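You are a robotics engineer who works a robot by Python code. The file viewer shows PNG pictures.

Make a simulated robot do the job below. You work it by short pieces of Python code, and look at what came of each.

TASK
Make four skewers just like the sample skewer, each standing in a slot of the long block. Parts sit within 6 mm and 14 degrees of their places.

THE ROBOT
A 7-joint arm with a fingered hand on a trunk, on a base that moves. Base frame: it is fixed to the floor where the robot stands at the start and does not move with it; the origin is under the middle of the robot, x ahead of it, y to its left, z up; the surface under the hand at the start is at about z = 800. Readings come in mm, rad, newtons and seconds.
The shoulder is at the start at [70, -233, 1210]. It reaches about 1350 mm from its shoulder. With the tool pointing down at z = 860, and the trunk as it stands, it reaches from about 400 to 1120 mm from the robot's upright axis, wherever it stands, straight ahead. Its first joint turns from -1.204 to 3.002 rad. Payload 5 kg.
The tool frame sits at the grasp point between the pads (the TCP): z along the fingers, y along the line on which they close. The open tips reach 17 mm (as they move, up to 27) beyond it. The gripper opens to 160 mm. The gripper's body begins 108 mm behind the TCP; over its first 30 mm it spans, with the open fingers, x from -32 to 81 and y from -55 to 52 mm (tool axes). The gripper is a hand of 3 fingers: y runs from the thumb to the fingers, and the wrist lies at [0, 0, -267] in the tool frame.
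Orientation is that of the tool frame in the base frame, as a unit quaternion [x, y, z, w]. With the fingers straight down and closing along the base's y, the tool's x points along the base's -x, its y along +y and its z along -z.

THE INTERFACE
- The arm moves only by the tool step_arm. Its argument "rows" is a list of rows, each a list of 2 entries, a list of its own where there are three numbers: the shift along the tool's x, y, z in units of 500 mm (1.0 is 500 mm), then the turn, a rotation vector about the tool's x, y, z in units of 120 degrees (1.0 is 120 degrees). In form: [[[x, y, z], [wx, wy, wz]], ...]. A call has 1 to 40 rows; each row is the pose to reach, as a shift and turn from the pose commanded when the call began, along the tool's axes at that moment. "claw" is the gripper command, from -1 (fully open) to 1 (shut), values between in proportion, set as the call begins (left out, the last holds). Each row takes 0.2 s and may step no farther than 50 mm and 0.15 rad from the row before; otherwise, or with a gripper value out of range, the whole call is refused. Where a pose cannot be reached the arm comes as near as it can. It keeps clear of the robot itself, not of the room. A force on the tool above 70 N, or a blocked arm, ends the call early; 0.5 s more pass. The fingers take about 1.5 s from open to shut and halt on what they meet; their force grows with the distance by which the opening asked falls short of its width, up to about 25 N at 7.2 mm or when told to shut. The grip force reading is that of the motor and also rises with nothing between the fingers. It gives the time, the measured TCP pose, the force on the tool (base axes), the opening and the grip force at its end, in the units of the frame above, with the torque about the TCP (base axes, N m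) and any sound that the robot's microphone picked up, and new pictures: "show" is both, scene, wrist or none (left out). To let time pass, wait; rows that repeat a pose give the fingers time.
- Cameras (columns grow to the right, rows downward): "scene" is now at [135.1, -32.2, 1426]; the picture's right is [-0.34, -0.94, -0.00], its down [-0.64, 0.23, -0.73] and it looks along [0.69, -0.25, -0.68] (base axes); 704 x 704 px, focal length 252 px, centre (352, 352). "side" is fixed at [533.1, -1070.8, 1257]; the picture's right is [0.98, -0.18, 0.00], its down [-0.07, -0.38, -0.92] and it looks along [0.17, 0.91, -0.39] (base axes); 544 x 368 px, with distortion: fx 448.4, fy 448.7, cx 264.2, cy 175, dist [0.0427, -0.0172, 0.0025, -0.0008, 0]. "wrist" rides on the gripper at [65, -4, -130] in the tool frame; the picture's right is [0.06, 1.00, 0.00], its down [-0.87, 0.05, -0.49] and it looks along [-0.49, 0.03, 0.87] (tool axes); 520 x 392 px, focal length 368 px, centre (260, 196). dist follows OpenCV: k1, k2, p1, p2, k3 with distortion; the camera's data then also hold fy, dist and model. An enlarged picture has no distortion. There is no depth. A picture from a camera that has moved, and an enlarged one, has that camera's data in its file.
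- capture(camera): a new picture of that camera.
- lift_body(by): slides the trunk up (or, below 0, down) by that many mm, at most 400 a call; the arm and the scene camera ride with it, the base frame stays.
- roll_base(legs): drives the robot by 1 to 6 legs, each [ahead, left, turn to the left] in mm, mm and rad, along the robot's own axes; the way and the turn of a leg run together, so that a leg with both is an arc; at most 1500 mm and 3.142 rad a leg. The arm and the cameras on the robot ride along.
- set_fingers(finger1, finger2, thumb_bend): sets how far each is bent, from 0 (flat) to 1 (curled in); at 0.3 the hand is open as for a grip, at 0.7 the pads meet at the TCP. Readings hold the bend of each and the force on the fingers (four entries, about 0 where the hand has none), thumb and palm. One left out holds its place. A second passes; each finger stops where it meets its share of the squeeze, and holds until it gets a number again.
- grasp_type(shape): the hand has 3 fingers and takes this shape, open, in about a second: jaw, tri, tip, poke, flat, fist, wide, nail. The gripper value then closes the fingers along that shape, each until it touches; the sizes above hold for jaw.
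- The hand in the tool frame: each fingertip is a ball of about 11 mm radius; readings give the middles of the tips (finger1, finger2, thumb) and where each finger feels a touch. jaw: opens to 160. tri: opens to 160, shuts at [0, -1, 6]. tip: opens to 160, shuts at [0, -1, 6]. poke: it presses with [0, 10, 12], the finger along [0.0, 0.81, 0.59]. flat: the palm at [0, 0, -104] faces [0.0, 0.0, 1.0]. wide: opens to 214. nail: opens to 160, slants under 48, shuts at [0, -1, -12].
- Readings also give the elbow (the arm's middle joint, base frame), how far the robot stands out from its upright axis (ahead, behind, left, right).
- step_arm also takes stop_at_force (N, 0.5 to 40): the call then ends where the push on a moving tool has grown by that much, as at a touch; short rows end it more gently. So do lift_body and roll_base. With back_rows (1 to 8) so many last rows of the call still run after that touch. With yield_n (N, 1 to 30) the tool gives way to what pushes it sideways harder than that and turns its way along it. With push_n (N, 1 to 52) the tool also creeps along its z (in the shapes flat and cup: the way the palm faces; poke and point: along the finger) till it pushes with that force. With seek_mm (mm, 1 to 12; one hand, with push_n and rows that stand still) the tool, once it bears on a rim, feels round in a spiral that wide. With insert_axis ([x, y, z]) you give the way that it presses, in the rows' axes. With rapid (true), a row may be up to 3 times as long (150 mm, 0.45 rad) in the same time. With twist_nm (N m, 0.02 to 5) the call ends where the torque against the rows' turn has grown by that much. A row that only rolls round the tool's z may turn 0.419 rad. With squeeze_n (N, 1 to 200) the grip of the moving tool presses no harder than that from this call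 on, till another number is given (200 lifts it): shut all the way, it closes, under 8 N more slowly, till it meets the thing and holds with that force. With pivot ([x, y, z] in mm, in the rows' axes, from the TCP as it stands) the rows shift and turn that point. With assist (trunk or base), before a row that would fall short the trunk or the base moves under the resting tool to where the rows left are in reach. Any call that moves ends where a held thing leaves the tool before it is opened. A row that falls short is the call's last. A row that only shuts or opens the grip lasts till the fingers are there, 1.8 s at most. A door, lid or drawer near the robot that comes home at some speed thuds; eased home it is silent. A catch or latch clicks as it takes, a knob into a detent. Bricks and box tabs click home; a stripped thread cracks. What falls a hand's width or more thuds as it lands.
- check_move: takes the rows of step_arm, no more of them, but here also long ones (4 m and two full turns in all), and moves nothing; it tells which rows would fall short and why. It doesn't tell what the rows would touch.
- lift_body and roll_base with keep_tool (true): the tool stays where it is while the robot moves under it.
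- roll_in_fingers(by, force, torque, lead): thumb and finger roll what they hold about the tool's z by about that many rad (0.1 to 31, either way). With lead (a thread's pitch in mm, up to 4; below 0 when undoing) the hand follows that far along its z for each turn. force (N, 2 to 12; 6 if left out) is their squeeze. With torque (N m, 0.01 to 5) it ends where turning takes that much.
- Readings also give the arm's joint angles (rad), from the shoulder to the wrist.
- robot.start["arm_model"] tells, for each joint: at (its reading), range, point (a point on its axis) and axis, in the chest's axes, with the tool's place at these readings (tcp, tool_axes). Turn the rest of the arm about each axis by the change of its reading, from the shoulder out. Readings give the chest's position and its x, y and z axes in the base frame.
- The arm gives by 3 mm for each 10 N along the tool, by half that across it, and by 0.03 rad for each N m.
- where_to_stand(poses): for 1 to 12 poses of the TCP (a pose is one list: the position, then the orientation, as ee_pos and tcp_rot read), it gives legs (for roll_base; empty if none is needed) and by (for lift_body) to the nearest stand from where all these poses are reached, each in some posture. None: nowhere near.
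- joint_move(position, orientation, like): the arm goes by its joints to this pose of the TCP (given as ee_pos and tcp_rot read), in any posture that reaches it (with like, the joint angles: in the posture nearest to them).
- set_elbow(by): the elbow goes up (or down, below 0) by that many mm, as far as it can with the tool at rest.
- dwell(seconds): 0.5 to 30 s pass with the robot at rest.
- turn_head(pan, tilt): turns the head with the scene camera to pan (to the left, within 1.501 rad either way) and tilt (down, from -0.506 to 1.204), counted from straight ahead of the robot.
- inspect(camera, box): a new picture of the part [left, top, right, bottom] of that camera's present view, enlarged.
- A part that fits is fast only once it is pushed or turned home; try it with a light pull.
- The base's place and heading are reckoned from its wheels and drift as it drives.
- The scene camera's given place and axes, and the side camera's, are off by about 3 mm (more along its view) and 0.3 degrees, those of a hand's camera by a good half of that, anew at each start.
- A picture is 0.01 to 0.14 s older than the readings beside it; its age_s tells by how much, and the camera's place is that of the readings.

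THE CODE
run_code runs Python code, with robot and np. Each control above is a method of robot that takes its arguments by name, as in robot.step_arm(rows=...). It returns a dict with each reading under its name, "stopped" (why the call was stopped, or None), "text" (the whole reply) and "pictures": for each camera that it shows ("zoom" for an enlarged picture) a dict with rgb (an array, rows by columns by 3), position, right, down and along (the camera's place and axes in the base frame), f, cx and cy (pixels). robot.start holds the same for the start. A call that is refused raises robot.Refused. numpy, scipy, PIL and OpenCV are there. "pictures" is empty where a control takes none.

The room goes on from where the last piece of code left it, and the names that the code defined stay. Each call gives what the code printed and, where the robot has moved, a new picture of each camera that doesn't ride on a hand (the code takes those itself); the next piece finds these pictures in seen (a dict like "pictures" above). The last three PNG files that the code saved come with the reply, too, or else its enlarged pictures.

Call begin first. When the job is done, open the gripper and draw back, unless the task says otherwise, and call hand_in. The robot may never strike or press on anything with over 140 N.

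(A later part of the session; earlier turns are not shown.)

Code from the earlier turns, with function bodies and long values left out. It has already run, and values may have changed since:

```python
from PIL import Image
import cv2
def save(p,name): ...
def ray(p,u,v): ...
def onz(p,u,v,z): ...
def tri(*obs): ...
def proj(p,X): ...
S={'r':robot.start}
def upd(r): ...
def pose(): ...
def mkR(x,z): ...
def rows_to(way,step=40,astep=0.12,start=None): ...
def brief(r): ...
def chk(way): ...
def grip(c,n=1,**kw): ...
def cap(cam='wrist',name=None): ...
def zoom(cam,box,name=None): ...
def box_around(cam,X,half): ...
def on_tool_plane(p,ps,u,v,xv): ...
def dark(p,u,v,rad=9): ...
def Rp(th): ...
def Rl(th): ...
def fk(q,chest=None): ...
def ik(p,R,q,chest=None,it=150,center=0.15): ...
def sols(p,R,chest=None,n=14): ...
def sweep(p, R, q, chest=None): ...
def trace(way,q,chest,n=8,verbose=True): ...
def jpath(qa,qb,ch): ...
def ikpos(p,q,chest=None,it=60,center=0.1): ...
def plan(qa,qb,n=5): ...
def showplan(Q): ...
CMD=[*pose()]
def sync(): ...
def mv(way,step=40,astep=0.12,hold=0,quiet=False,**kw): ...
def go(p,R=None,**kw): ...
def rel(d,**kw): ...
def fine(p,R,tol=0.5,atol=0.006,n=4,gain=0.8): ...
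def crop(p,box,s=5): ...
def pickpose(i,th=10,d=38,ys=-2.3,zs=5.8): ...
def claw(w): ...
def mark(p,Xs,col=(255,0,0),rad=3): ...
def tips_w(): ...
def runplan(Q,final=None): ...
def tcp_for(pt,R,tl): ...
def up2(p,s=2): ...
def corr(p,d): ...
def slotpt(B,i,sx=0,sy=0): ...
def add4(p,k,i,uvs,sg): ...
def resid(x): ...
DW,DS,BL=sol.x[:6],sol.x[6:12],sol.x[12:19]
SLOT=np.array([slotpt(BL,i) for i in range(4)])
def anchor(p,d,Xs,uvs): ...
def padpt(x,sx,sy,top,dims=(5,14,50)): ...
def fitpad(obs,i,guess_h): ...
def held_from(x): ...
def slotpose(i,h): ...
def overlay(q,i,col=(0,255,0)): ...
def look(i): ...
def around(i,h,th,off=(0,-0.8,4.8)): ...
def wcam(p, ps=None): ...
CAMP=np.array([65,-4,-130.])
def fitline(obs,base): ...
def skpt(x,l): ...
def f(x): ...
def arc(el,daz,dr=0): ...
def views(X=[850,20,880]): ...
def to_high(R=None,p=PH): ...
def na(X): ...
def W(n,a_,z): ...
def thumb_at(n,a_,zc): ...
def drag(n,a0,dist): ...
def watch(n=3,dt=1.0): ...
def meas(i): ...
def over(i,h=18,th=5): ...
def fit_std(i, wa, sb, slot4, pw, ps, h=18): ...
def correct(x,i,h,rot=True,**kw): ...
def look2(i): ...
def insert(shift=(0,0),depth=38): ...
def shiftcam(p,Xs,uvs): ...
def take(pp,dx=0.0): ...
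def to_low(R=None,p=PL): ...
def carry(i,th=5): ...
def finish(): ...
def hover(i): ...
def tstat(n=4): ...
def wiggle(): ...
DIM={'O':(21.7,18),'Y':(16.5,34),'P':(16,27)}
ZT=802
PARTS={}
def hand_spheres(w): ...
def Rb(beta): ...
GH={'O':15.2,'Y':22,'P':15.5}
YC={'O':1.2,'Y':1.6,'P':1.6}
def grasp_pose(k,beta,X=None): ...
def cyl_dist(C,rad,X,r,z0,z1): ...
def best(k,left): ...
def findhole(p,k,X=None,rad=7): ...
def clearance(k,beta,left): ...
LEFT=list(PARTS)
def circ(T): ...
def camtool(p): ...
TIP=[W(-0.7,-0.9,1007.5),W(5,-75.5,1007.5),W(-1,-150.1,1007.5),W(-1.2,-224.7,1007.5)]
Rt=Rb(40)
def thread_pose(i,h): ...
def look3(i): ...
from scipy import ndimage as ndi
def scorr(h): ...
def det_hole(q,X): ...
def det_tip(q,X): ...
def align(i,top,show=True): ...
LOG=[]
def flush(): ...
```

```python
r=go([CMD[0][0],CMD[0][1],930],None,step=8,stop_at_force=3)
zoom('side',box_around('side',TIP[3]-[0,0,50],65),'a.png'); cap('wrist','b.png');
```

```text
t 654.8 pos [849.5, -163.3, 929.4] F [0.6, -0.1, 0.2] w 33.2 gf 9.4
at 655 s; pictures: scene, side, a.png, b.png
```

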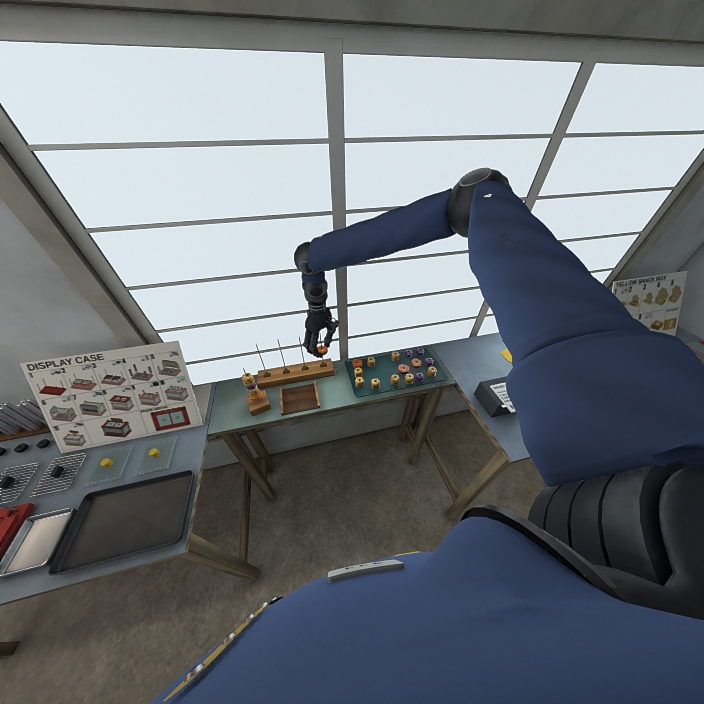

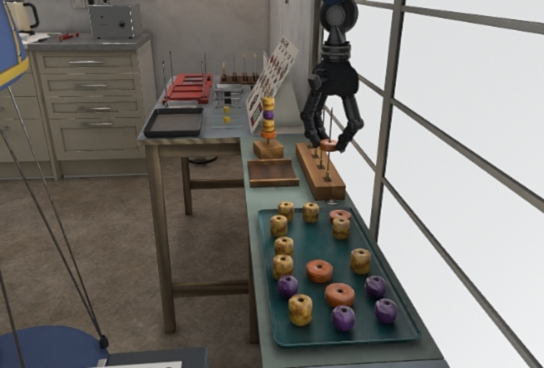

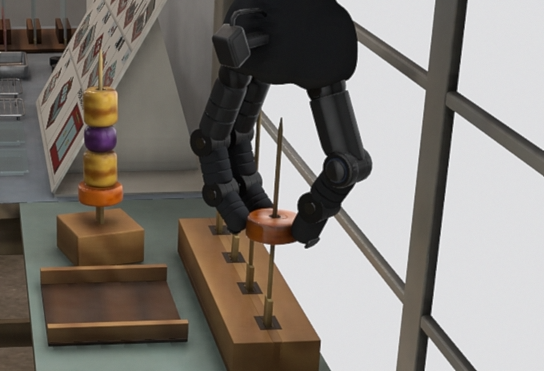

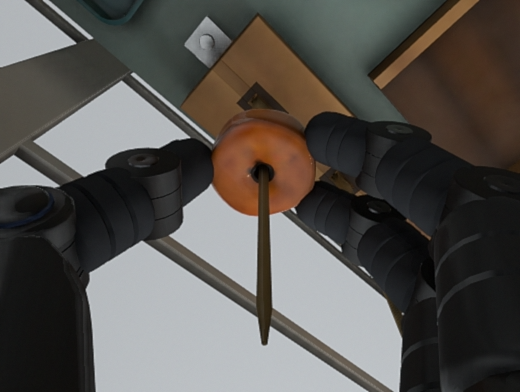

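```python
r=go([CMD[0][0],CMD[0][1],910],None,step=5,stop_at_force=3)
r=grip(claw(50),3)
print(r['text'][-400:])
zoom('side',box_around('side',TIP[3]-[0,0,90],65),'a.png'); cap('wrist','b.png');
```

```text
t 656.0 pos [849.1, -162.3, 909.9] F [0.3, -0.1, 0.6] w 33.2 gf 10.3   
t 657.5 pos [849.6, -162.0, 910.3] F [-0.7, -0.3, 0.7] w 48.4 gf 0.0   
-2.094, 1.532, -1.133, 0.173, 0.464]
elbow: [580.5, -456.2, 1444.2]
joints allow a turn about the tool's z of: [2.618, -3.665]
trunk travel left (down, up): [-759.0, 181.0]
robot x, y, heading: [-1.9, -3.5, 0.002]
stands out: [910.0, 280.0, 280.0, 559.0]
chest position: [7.0, -4.5, 1369.7]
chest axes: [[1.0, 0.0, -0.0054], [0.0, 1.0, 0.0033], [0.0054, -0.0033, 1.0]]
head pan, tilt: [-0.344, 0.747]
at 658 s; pictures: scene, side, a.png, b.png
```

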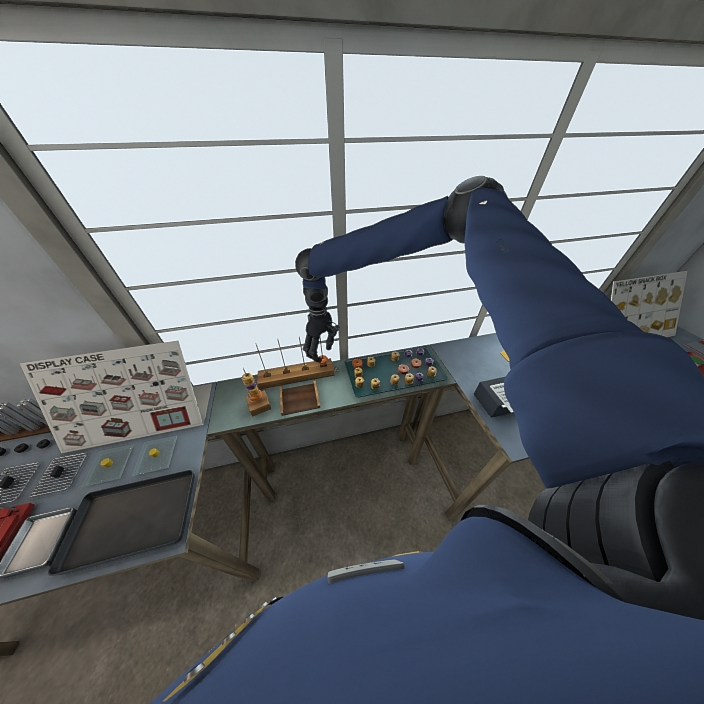

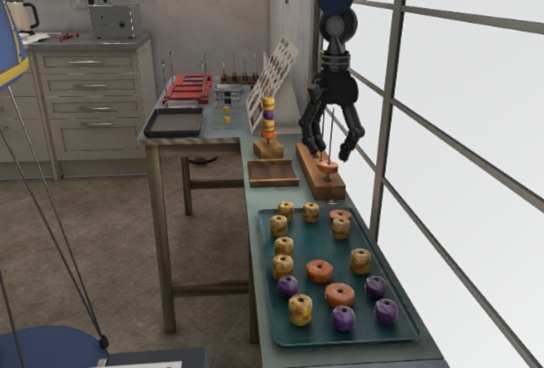

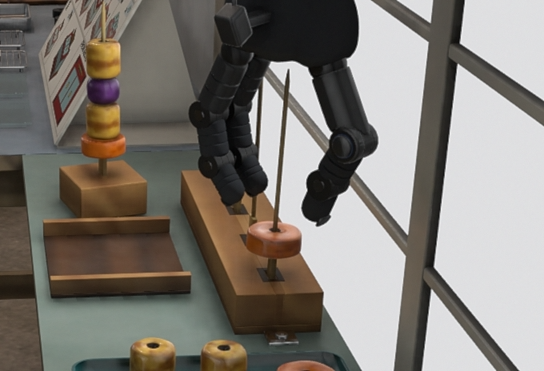

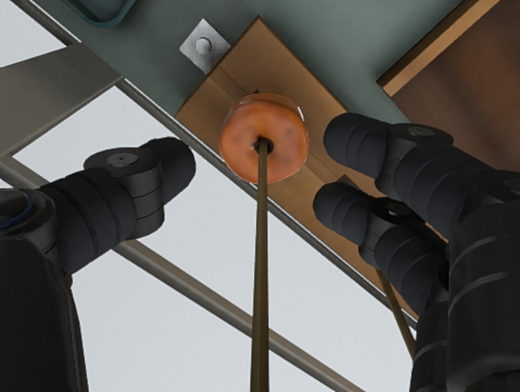

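```python
r=go([CMD[0][0],CMD[0][1],1060],None,step=20,stop_at_force=4)
for k in LEFT: print(k,best(k,LEFT),np.round(PARTS[k],1))
print(YC)
zoom('side',box_around('side',TIP[3]-[0,0,70],65),'a.png');
```

```text
t 663.9 pos [849.6, -163.4, 1059.9] F [0.2, -0.3, -0.5] w 48.4 gf 0.1   
P1 (np.int64(55), np.float64(1.520432395956587)) [ 800.4 -588.6  828.3]
P2 (np.int64(115), np.float64(-5.099999999999954)) [ 734.7 -592.8  828.3]
Y1 (np.int64(-45), np.float64(6.3702768655068525)) [ 677.1 -569.3  835.3]
O1 (np.int64(70), np.float64(3.855146001120959)) [ 747.6 -538.7  819.3]
P3 (np.int64(50), np.float64(-0.8577421472802342)) [ 807.9 -532.9  828.3]
P4 (np.int64(-60), np.float64(-3.3)) [ 672.5 -509.   828.3]
Y2 (np.int64(40), np.float64(11.882044351090673)) [ 808.8 -468.1  835.3]
O2 (np.int64(-25), np.float64(12.340020228421071)) [ 735.5 -471.8  819.3]
Y3 (np.int64(45), np.float64(1.4000000000000457)) [ 674.  -463.8  835.3]
Y4 (np.int64(120), np.float64(8.853349462072021)) [ 814.2 -356.9  835.3]
Y5 (np.int64(-45), np.float64(5.135524940584355)) [ 688.7 -408.   835.3]
Y6 (np.int64(30), np.float64(2.425079312230767)) [ 696.4 -326.8  835.3]
O4 (np.int64(30), np.float64(0.7318176318160781)) [ 830.4 -302.   819.3]
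Y7 (np.int64(145), np.float64(3.425773389949237)) [ 773.1 -284.   835.3]
Y8 (np.int64(40), np.float64(1.4000000000000457)) [ 723.  -272.2  835.3]
{'O': 1.2, 'Y': 1.6, 'P': 1.6}
at 664 s; pictures: scene, side, a.png
```

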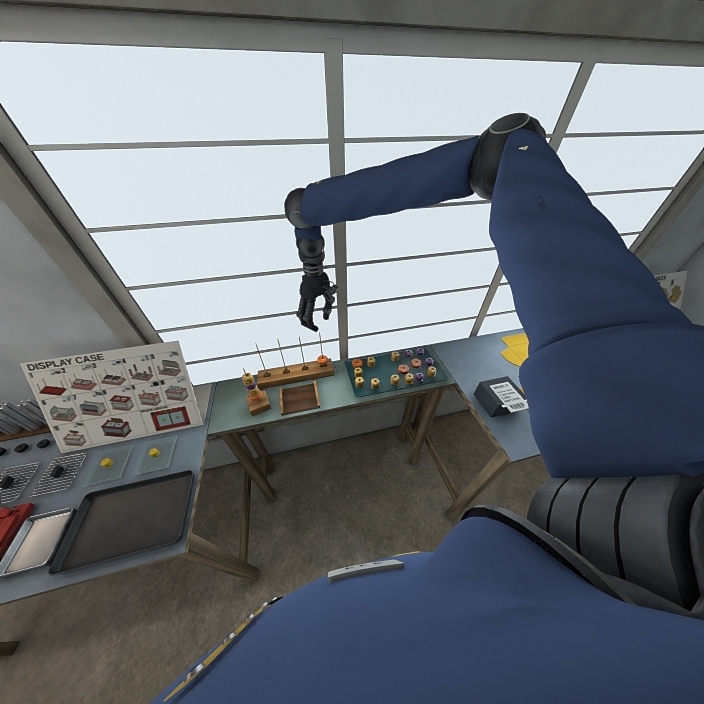

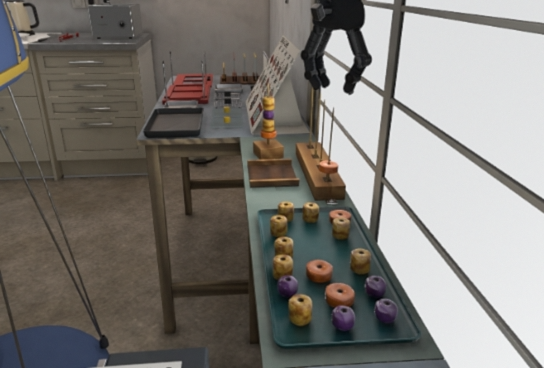

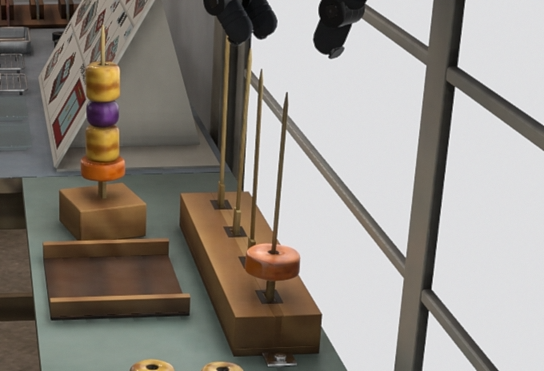

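```python
def to_tray(k,beta,h=60):
    p,R=grasp_pose(k,beta); n0,a0=na(CMD[0])[:2]; n1,a1=na(p)[:2]
    way=[]
    if a0>-300:
        way=[(W(-70,a0-40,CMD[0][2]),None),(W(-75,-330,CMD[0][2]),None)]
    way+=[(W(min(n1,-50),a1,980),R),(p+[0,0,h+40],R),(p+[0,0,h],R)]
    return mv(way,step=45,astep=0.14)
def overlay(p,name='a.png',keys=None):
    q=corr(p,DW*0.6); im=cv2.resize(np.ascontiguousarray(p['rgb']).astype(np.uint8),None,fx=2,fy=2,interpolation=cv2.INTER_CUBIC)
    for k in (keys or LEFT):
        u,v=proj(q,PARTS[k])
        if 0<u<520 and 0<v<392:
            cv2.circle(im,(int(2*u),int(2*v)),3,(0,255,0),-1); cv2.putText(im,k,(int(2*u)+8,int(2*v)-8),0,0.6,(255,255,255),2)
    Image.fromarray(im).save(name)
print(na(CMD[0]))
to_tray('O2',-25)
wv=cap('wrist'); overlay(wv)
X,uv=findhole(wv,'O2'); print(X,X-PARTS['O2'],uv)
```

```text
[   2.1 -228.  1060. ]
t 667.5 pos [736.2, -474.8, 880.7] F [1.0, -0.3, 0.6] w 48.8 gf 0.0   
[ 736.65 -470.89  819.3 ] [1.2 0.9 0. ] (np.float64(261.7409638554217), np.float64(122.66867469879519))
at 667 s; pictures: scene, side, a.png
```

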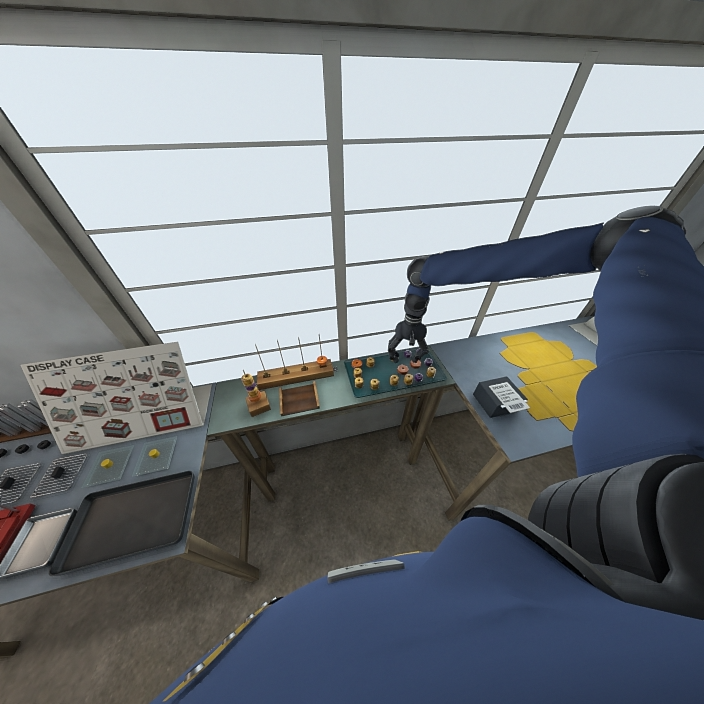

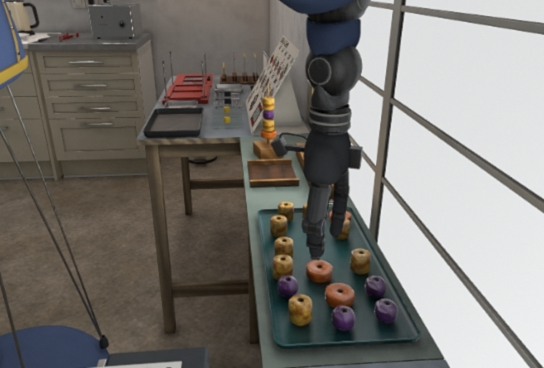

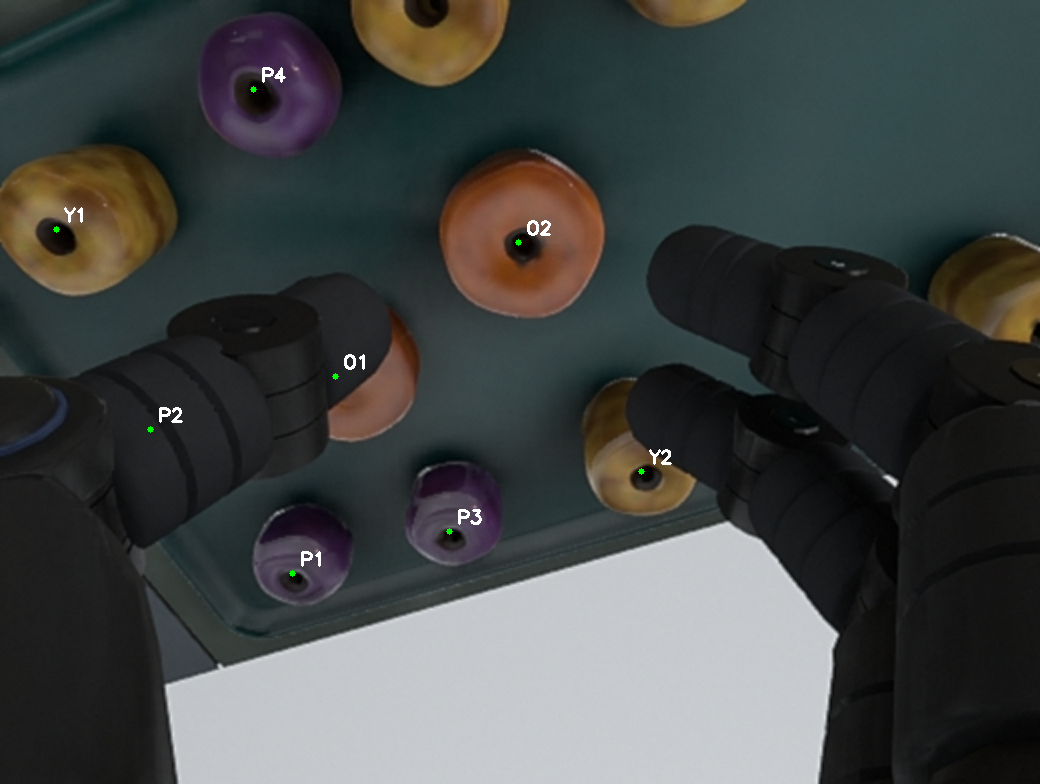

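```python
GZ={'O':823.0,'Y':832.0,'P':824.0}
def center_on(k,wv,R):
    X,uv=findhole(wv,k); d=X-PARTS[k]; assert np.linalg.norm(d)<8,d
    PARTS[k]=X
    Pm=wv['position']-R.apply(CAMP)
    tgt=X-R.apply([0,YC[k[0]],0]); e=(tgt-Pm)*[1,1,0]; print(' shift',e); return e
def pick(k,beta,wv=None,z=None):
    R=Rb(beta); wv=wv or cap('wrist'); e=center_on(k,wv,R); z=z or GZ[k[0]]
    p=CMD[0]+e
    mv([(p,None),([p[0],p[1],ZT+DIM[k[0]][1]+26],None)],step=20,quiet=True)
    r=go([p[0],p[1],z],None,step=5,stop_at_force=3)
    if r['stopped']:
        print('STOP',r['stopped'])
        if CMD[0][2]>z+3: return None
    r=grip(1,2,squeeze_n=10)
    print(r['touch'],r['width'],r['finger forces'] if 'finger forces' in r else '')
    return r
r=pick('O2',-25,wv)
print([k for k in r.keys()])
r=rel([0,0,40],step=10)
print(r['text'][150:420]); cap('wrist','a.png');
```

```text
shift [-1.46  1.79 -0.  ]
t 670.5 pos [734.4, -470.9, 823.1] F [-0.2, 0.5, 0.2] w 48.7 gf 0.0 STOP: stopped in row 5: the force on the tool changed by as much as was asked; the commanded pose now lies on the row's line, as far along as the tool got 
STOP stopped in row 5: the force on the tool changed by as much as was asked; the commanded pose now lies on the row's line, as far along as the tool got
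t 671.8 pos [734.4, -471.0, 823.2] F [0.6, 0.0, -0.5] w 32.7 gf 10.1   
[[9.7, 21.5, 5.6], [-10.7, 22.2, 5.8], [0.4, -17.9, 4.7]] 32.7 [3.9, 4.9, 0.0, 0.0, 9.3, 0.1]
['stopped', 'text', 'time_s', 'ee_pos', 'tcp_rot', 'ft_force', 'mean force', 'wrist_torque', 'width', 'finger_force', 'shape', 'bend', 'finger forces', 'fingertips', 'touch', 'joint angles', 'elbow', "joints allow a turn about the tool's z of", 'trunk travel left (down, up)', 'robot x, y, heading', 'stands out', 'chest position', 'chest axes', 'head pan, tilt', 'pictures']
t 673.0 pos [733.2, -469.0, 862.5] F [-0.2, 0.5, 0.2] w 32.5 gf 9.9   
 32.5
finger_force: 9.9
shape: jaw
bend: [0.61, 0.61, 0.62]
finger forces: [3.8, 5.1, 0.1, 0.1, 9.5, 0.0]
fingertips: [[15.1, 26.8, 5.7], [-15.1, 29.0, 6.4], [0.0, -27.0, 5.4]]
touch: [[9.9, 20.8, 6.1], [-11.5, 21.5, 5.7], [2.0, -18.1, 5.6]]
joint angles: [1.758, 0.979,
at 673 s; pictures: scene, side, a.png
```

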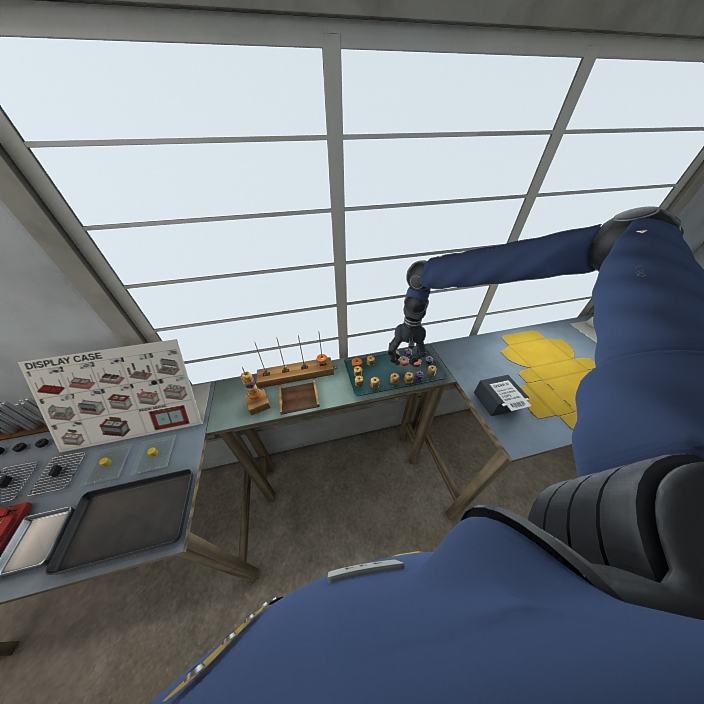

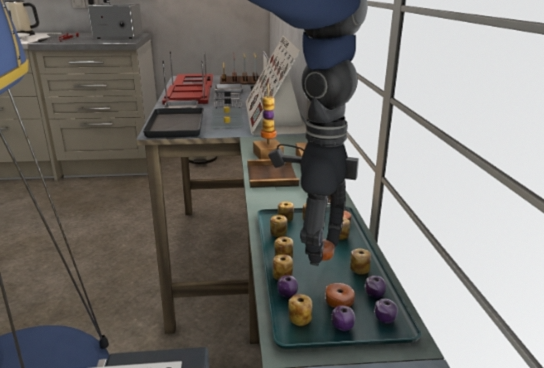

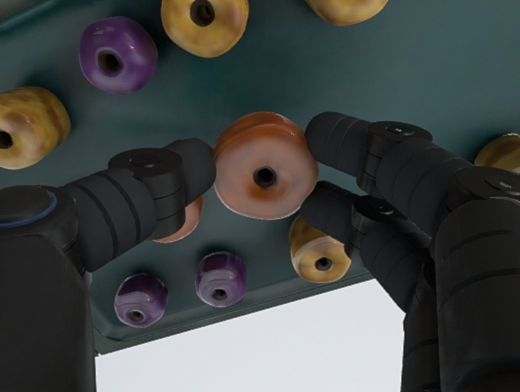

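```python
print(DW,DS)
def held_top(zt,wv=None):
    wv=wv or cap('wrist'); R=pose()[1]; q=corr(wv,DW*0.6)
    P=wv['position']-R.apply(CAMP); X0=P+R.apply([0,2.5,zt]); u,v=proj(q,X0); u2,v2=dark(wv,u-.5,v-.5,13)
    X=onz(q,u2,v2,X0[2]); return R.inv().apply(X-P),(u2,v2)
print(held_top(2.0), circ(S['r']['touch']))
def to_stick(i,h=12):
    p=thread_pose(i,h); zt=max(p[2]+15,1060); n0,a0=na(CMD[0])[:2]; n1,a1=na(p)[:2]
    way=[([CMD[0][0],CMD[0][1],900],None),(W(min(n0,-55),a0,985),None),(W(-75,min(a0+120,-330),zt),Rt),(W(-70,min(a1-30,-60),zt),Rt),([p[0],p[1],zt],Rt),(p,Rt)]
    return mv(way,step=40,astep=0.13)
```

```text
[ 1.74  0.45  0.82 -0.    0.   -0.  ] [ 1.01  1.71  0.96 -0.   -0.   -0.01]
(array([-1.3 ,  3.68,  2.  ]), (np.float64(265.31848184818483), np.float64(177.97194719471946))) (array([-1.4 ,  2.84]), np.float64(21.216453610145468))
at 673 s; pictures: none, as the robot has not moved
```

```python
LEFT.remove('O2')
TOP=np.array([-1.35,3.2,2.0]); HOLE=np.array([-1.35,3.2,19.7])
to_stick(2,14)
e,ok=align(2,TOP)
if ok and np.linalg.norm(e)>0.9:
    rel([-e[0],-e[1],-3]); e,ok=align(2,TOP)
flush()
```

```text
t 678.0 pos [853.7, -90.7, 1038.4] F [0.2, 0.8, 0.4] w 32.5 gf 10.3   
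  score 0.89  score 1.63  hole-tip [-1.71 -2.32] tip shift [0.11 0.57] True
t 678.5 pos [856.7, -87.4, 1036.7] F [-0.8, -0.3, -0.2] w 32.5 gf 10.2   
  score 0.86  score 1.64  hole-tip [0.86 1.73] tip shift [0.14 0.67] True
at 679 s; pictures: scene, side, a.png
```

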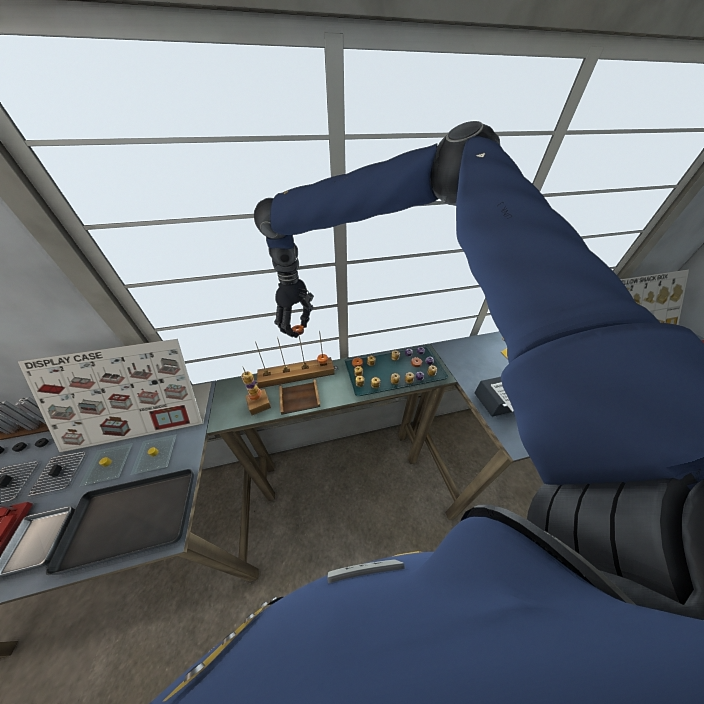

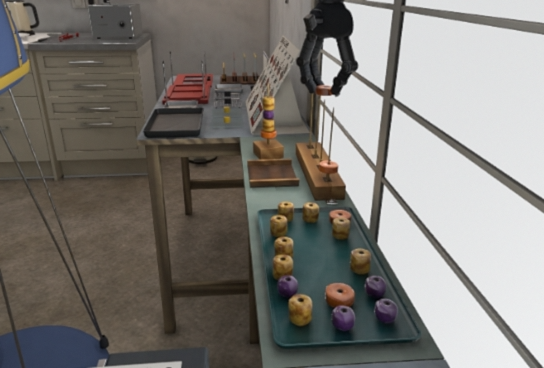

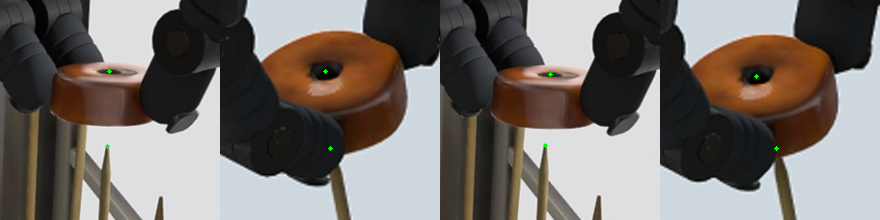

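```python
def settle(): upd(robot.dwell(seconds=0.5))
def align_loop(i,top,tol=1.0,n=4):
    for it in range(n):
        settle(); e,ok=align(i,top)
        if not ok or np.linalg.norm(e)>10: return False
        if np.linalg.norm(e)<tol: 
            return True
        if it<n-1: rel([-0.85*e[0],-0.85*e[1],0],quiet=True)
    return np.linalg.norm(e)<1.8
ok=align_loop(2,TOP); flush(); print(ok)
if ok:
    r=rel([0,0,-40],step=4,stop_at_force=2)
    zoom('side',box_around('side',TIP[2],45),'b.png');
```

```text
score 0.92  score 1.66  hole-tip [0.58 1.36] tip shift [0.16 0.76] True
  score 0.94  score 1.65  hole-tip [0.03 0.86] tip shift [0.15 0.7 ] True
True
t 682.4 pos [855.1, -86.5, 998.1] F [-0.3, 0.3, -0.3] w 32.9 gf 10.1
at 682 s; pictures: scene, side, a.png, b.png
```

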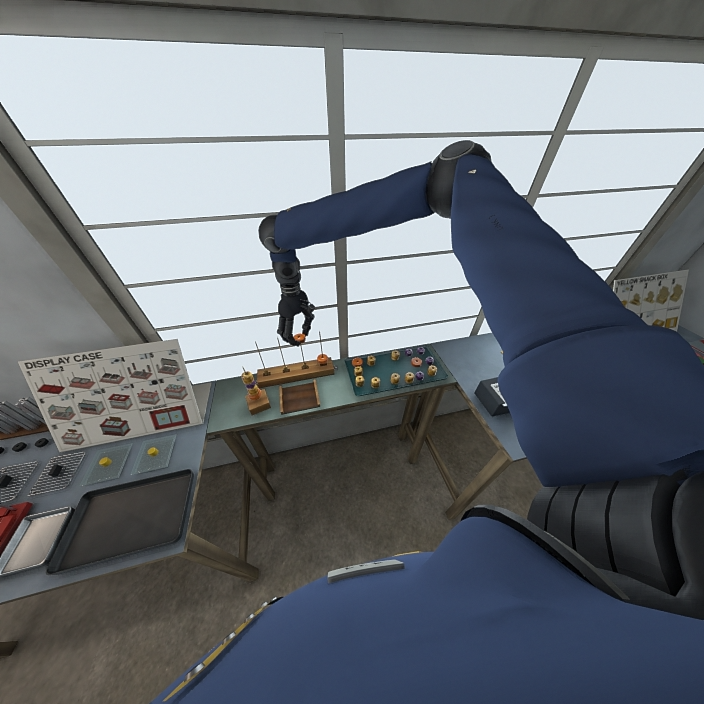

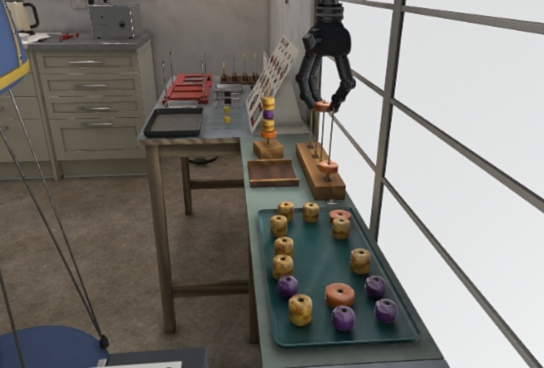

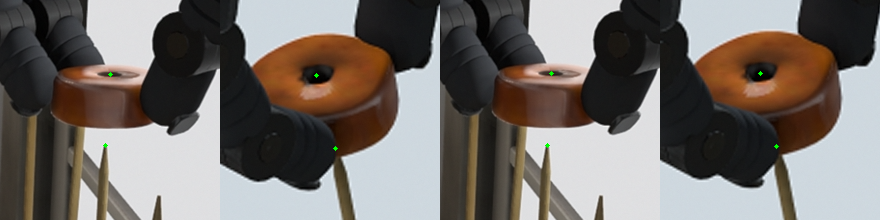

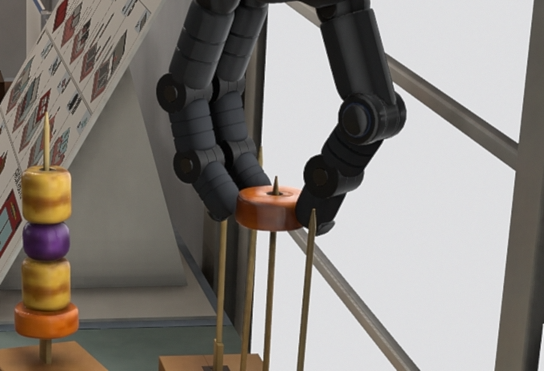

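```python
def lower_release(i,z,w,zup=1060,f=3):
    # ease toward the slot's own axis on the way down
    top=CMD[0].copy()
    r=go([top[0],top[1],z],None,step=6,stop_at_force=f)
    if r['stopped'] and CMD[0][2]>z+8: print('EARLY STOP'); return False
    r=grip(claw(w),3)
    if 'sound' in r: print('sound',r['sound'])
    r=go([CMD[0][0],CMD[0][1],zup],None,step=20,stop_at_force=4)
    return not r['stopped']
ok=lower_release(2,910,50)
zoom('side',box_around('side',TIP[2]-[0,0,80],65),'b.png')
if ok:
    print(best('O1',LEFT),[ (b,round(clearance('O1',b,LEFT),1)) for b in range(-40,130,10)])
    b=best('O1',LEFT)[0]
    to_tray('O1',b); settle(); wv=cap('wrist'); overlay(wv)
```

```text
t 686.4 pos [855.7, -88.0, 910.8] F [-0.8, 0.8, -1.6] w 32.9 gf 9.6   
t 687.9 pos [855.6, -87.8, 911.3] F [-0.6, 0.6, -1.1] w 48.7 gf 0.1   
t 694.3 pos [855.5, -85.3, 1059.6] F [-0.5, 0.8, 0.6] w 48.7 gf 0.0   
(np.int64(30), np.float64(5.740729169149597)) [(-40, np.float64(-5.3)), (-30, np.float64(-5.4)), (-20, np.float64(-11.2)), (-10, np.float64(-13.3)), (0, np.float64(-12.9)), (10, np.float64(-7.9)), (20, np.float64(-1.5)), (30, np.float64(5.7)), (40, np.float64(3.2)), (50, np.float64(1.0)), (60, np.float64(1.1)), (70, np.float64(3.9)), (80, np.float64(-2.8)), (90, np.float64(-7.4)), (100, np.float64(-9.4)), (110, np.float64(-7.9)), (120, np.float64(-3.8))]
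t 698.1 pos [748.9, -538.5, 880.7] F [-0.9, -0.1, 0.7] w 49.1 gf 0.0
at 699 s; pictures: scene, side, b.png, a.png
```

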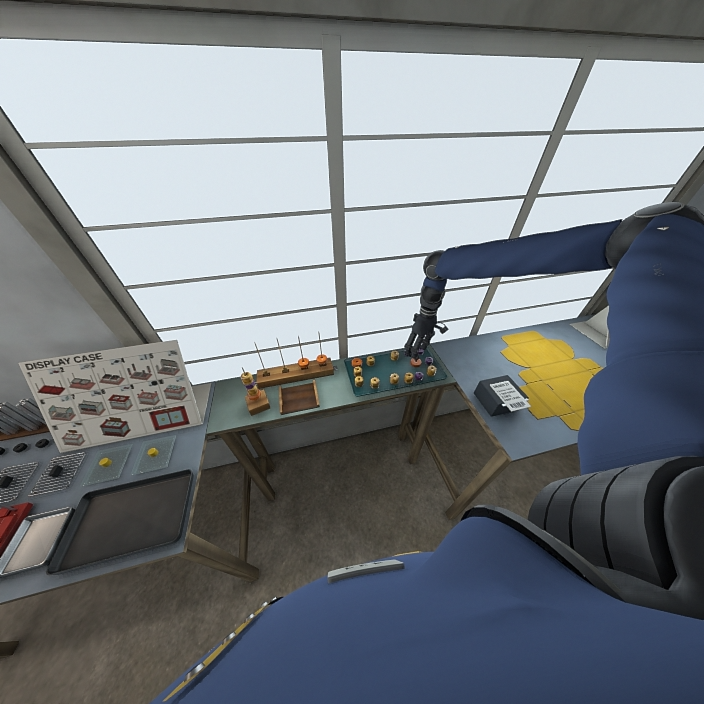

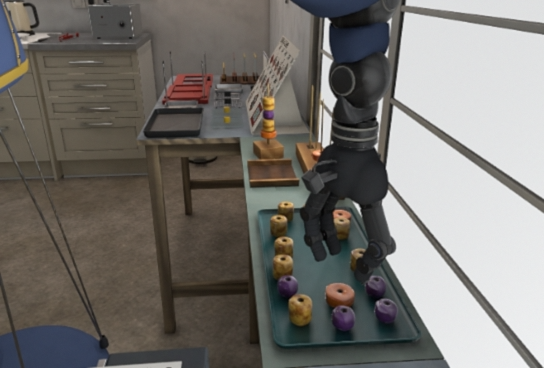

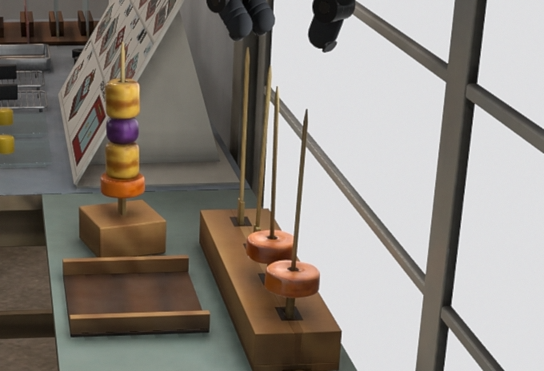

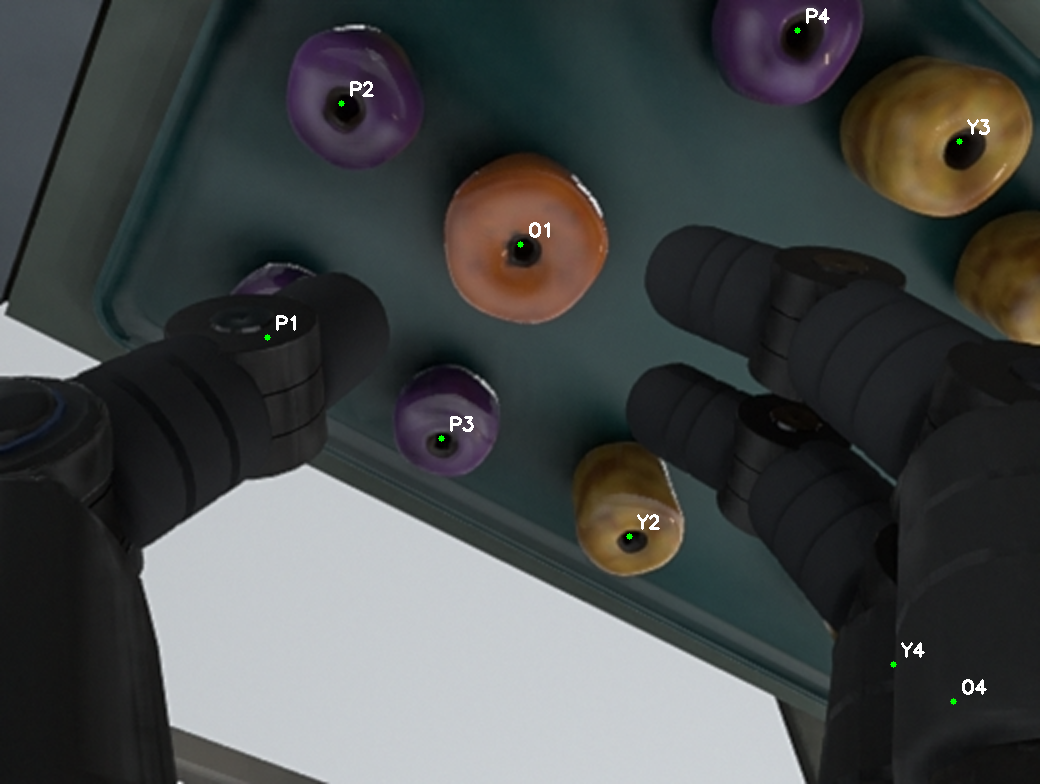

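```python
GZ['O']=823.5
r=pick('O1',30,wv)
r=rel([0,0,40],step=10); settle()
wv=cap('wrist','a.png'); print(held_top(2.0,wv), circ(S['r']['touch']),S['r']['touch'])
```

```text
shift [-1.48  0.74 -0.  ]
t 701.2 pos [746.6, -540.0, 824.3] F [0.7, 0.9, 1.3] w 49.1 gf 0.1   
t 702.5 pos [746.7, -539.8, 824.8] F [0.8, -0.6, 0.1] w 31.9 gf 6.9   
[[9.9, 20.2, 6.3], [-10.0, 23.3, 6.7], [-0.3, -17.4, 4.9]] 31.9 [3.0, 4.0, 0.0, 0.1, 7.5, 0.0]
t 703.7 pos [747.3, -540.0, 863.7] F [0.3, 0.7, 0.5] w 32.3 gf 7.0   
(array([-1.77,  3.08,  2.  ]), (np.float64(264.49239543726236), np.float64(178.49239543726236))) (array([-1.91,  2.96]), np.float64(21.170619923020233)) [[11.3, 19.5, 6.3], [-9.8, 22.6, 5.8], [-1.1, -18.2, 4.8]]
at 704 s; pictures: scene, side, a.png
```

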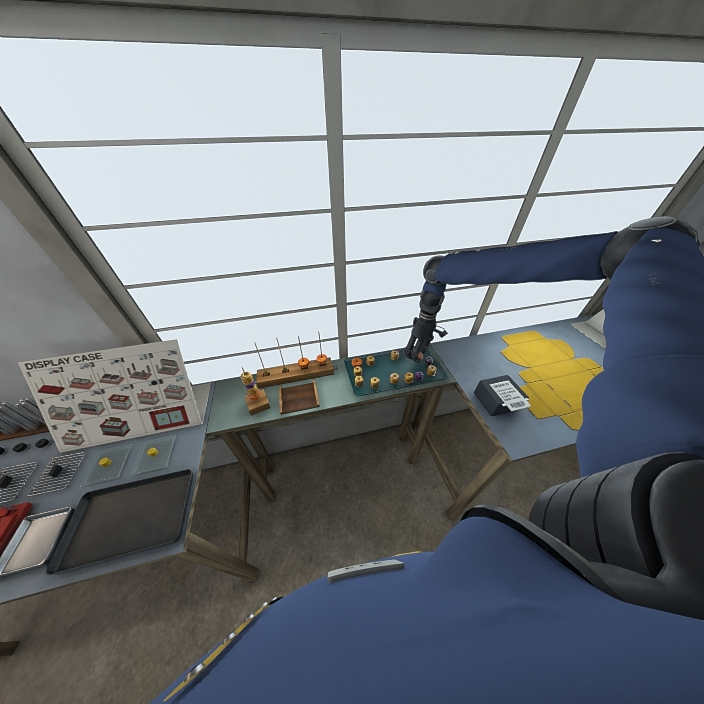

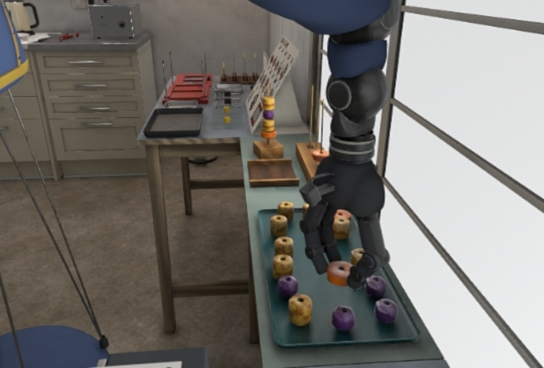

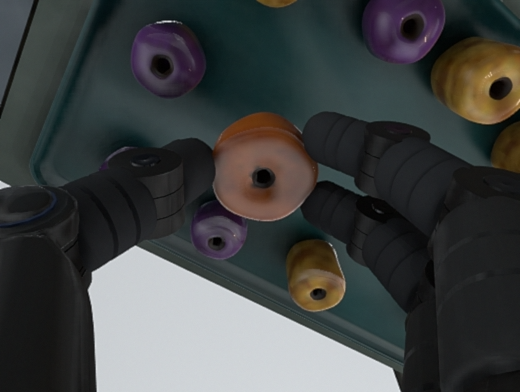

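```python
LEFT.remove('O1')
TOP=np.array([-1.8,3.0,2.5]); HOLE=np.array([-1.8,3.0,20.5])
to_stick(1,12)
ok=align_loop(1,TOP); flush(); print(ok)
if ok:
    r=rel([0,0,-40],step=4,stop_at_force=2)
    zoom('side',box_around('side',TIP[1],45),'b.png');
```

```text
t 709.1 pos [866.2, -13.5, 1041.3] F [0.6, 0.2, -0.7] w 32.1 gf 10.0   
  score 0.89  score 1.20  hole-tip [-0.42  0.71] tip shift [-0.65  0.69] True
True
t 711.9 pos [866.0, -15.1, 1001.0] F [-0.4, -0.5, 0.0] w 32.1 gf 10.1
at 712 s; pictures: scene, side, a.png, b.png
```

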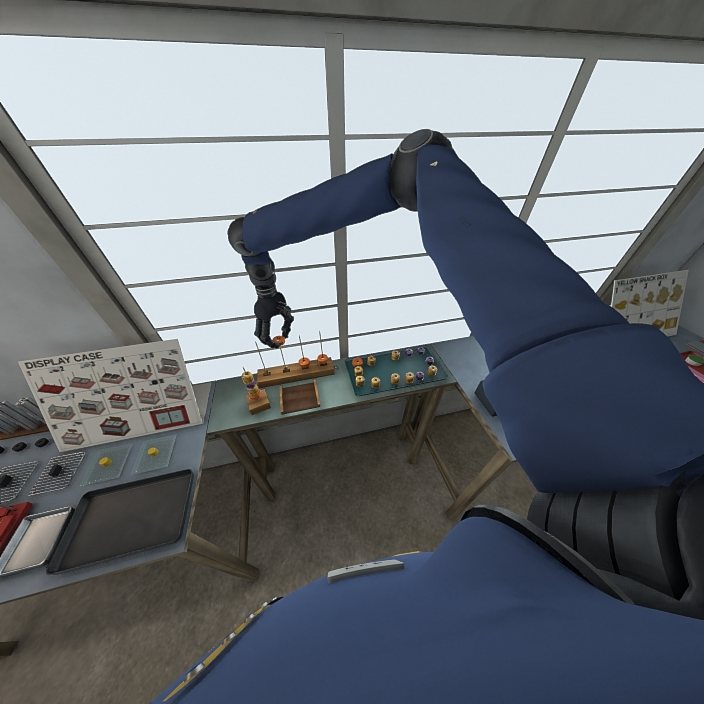

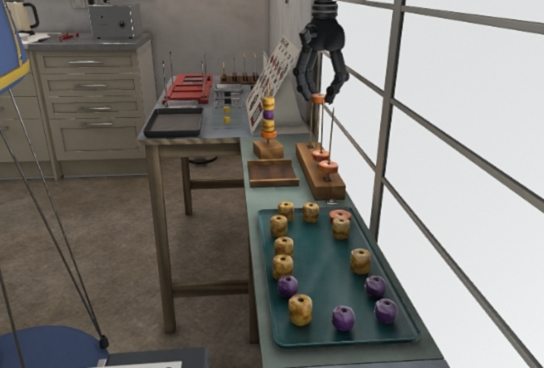

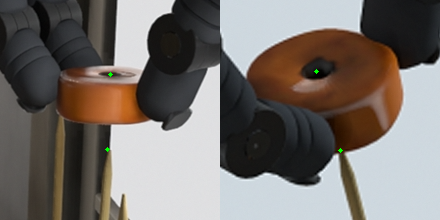

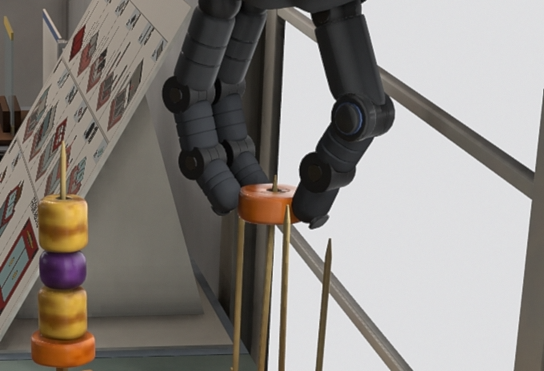

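```python
def lower_release(i,z,w,zup=1060,f=3,tol=8):
    top=CMD[0].copy(); lean=(TIP[i]-np.array([*SLOT[i][:2],0]))*[1,1,0]
    end=top-0.65*lean; end[2]=z
    r=go(end,None,step=6,stop_at_force=f)
    if r['stopped'] and CMD[0][2]>z+tol: print('EARLY STOP'); return False
    r=grip(claw(w),3)
    if 'sound' in r: print('sound',r['sound'])
    r=go([CMD[0][0],CMD[0][1],zup],None,step=20,stop_at_force=4)
    return not r['stopped']
ok=lower_release(1,910,50)
zoom('side',box_around('side',TIP[1]-[0,0,80],65),'b.png')
print(best('O4',LEFT),[ (b,round(float(clearance('O4',b,LEFT)),1)) for b in range(-60,181,10)])
L2=[k for k in LEFT if k!='Y4']; print(best('O4',L2),[ (b,round(float(clearance('O4',b,L2)),1)) for b in range(-60,181,10)])
L2=[k for k in LEFT if k not in('Y4','Y7')]; print(best('O4',L2),[ (b,round(float(clearance('O4',b,L2)),1)) for b in range(-60,181,10)])
print(best('Y4',LEFT),best('Y7',LEFT))
```

```text
t 715.9 pos [862.4, -13.5, 908.9] F [0.0, -0.5, -0.2] w 32.1 gf 10.2   
t 717.5 pos [862.4, -13.3, 909.2] F [-0.1, 0.3, 0.0] w 50.5 gf 0.0   
t 724.0 pos [862.3, -13.5, 1060.6] F [0.5, 0.5, -0.2] w 50.6 gf 0.1   
(np.int64(30), np.float64(0.7318176318160781)) [(-60, -5.4), (-50, -5.4), (-40, -5.4), (-30, -8.9), (-20, -13.5), (-10, -15.5), (0, -12.5), (10, -7.4), (20, 0.1), (30, 0.7), (40, -7.6), (50, -15.3), (60, -15.9), (70, -15.9), (80, -12.1), (90, -15.9), (100, -15.9), (110, -12.4), (120, -4.2), (130, -8.4), (140, -15.9), (150, -18.5), (160, -15.9), (170, -12.6), (180, -16.5)]
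(np.int64(150), np.float64(4.718622301782126)) [(-60, -5.4), (-50, -5.4), (-40, -5.4), (-30, -2.4), (-20, -0.9), (-10, 1.6), (0, 3.2), (10, 1.6), (20, 0.8), (30, 0.7), (40, -7.6), (50, -15.3), (60, -15.9), (70, -15.9), (80, -12.1), (90, -15.9), (100, -15.9), (110, -12.4), (120, -4.2), (130, -3.0), (140, 1.3), (150, 4.7), (160, 0.8), (170, -1.3), (180, -8.4)]
(np.int64(150), np.float64(4.718622301782126)) [(-60, -5.4), (-50, -5.4), (-40, -5.4), (-30, -2.4), (-20, -0.9), (-10, 1.6), (0, 3.2), (10, 1.6), (20, 0.8), (30, 0.9), (40, 1.3), (50, -3.0), (60, -3.6), (70, -3.6), (80, -3.6), (90, -3.6), (100, -11.4), (110, -9.2), (120, -4.2), (130, -3.0), (140, 1.3), (150, 4.7), (160, 0.8), (170, -1.3), (180, -8.4)]
(np.int64(120), np.float64(8.853349462072021)) (np.int64(145), np.float64(3.425773389949237))
at 724 s; pictures: scene, side, b.png
```

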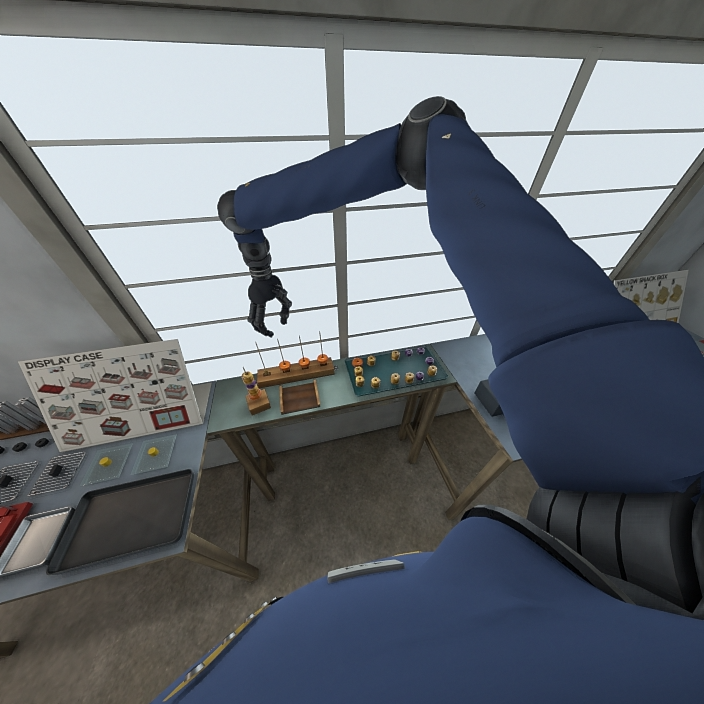

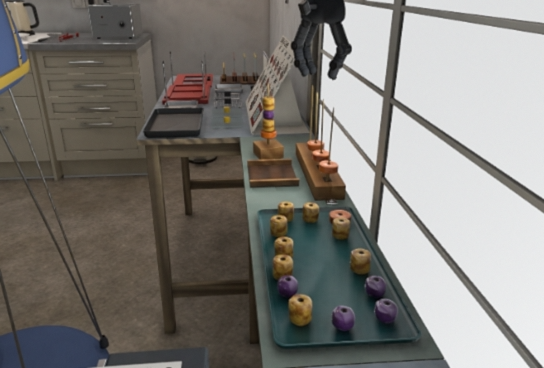

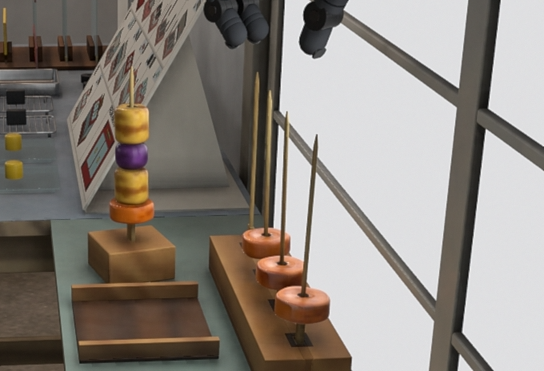

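```python
GH['Y']=24
print([ (b,round(float(clearance('Y4',b,LEFT)),1)) for b in range(-60,181,10)])
b=best('Y4',LEFT)[0]; print(b)
grip(claw(42),2)
to_tray('Y4',b); settle(); wv=cap('wrist'); overlay(wv)
```

```text
[(-60, -1.9), (-50, -4.4), (-40, -5.3), (-30, -4.8), (-20, -2.8), (-10, -0.1), (0, -3.4), (10, -5.0), (20, -5.2), (30, -4.0), (40, -1.1), (50, 3.2), (60, 8.3), (70, 7.8), (80, 6.7), (90, 6.4), (100, 6.7), (110, 7.8), (120, 9.9), (130, 6.1), (140, 1.4), (150, -2.1), (160, -4.0), (170, -5.3), (180, -3.5)]
120
t 725.1 pos [862.6, -13.6, 1061.0] F [-0.3, -0.4, -0.5] w 43.0 gf 0.0   
t 729.6 pos [816.1, -356.2, 891.6] F [0.8, 0.4, 0.5] w 43.4 gf 0.1
at 730 s; pictures: scene, side, a.png
```

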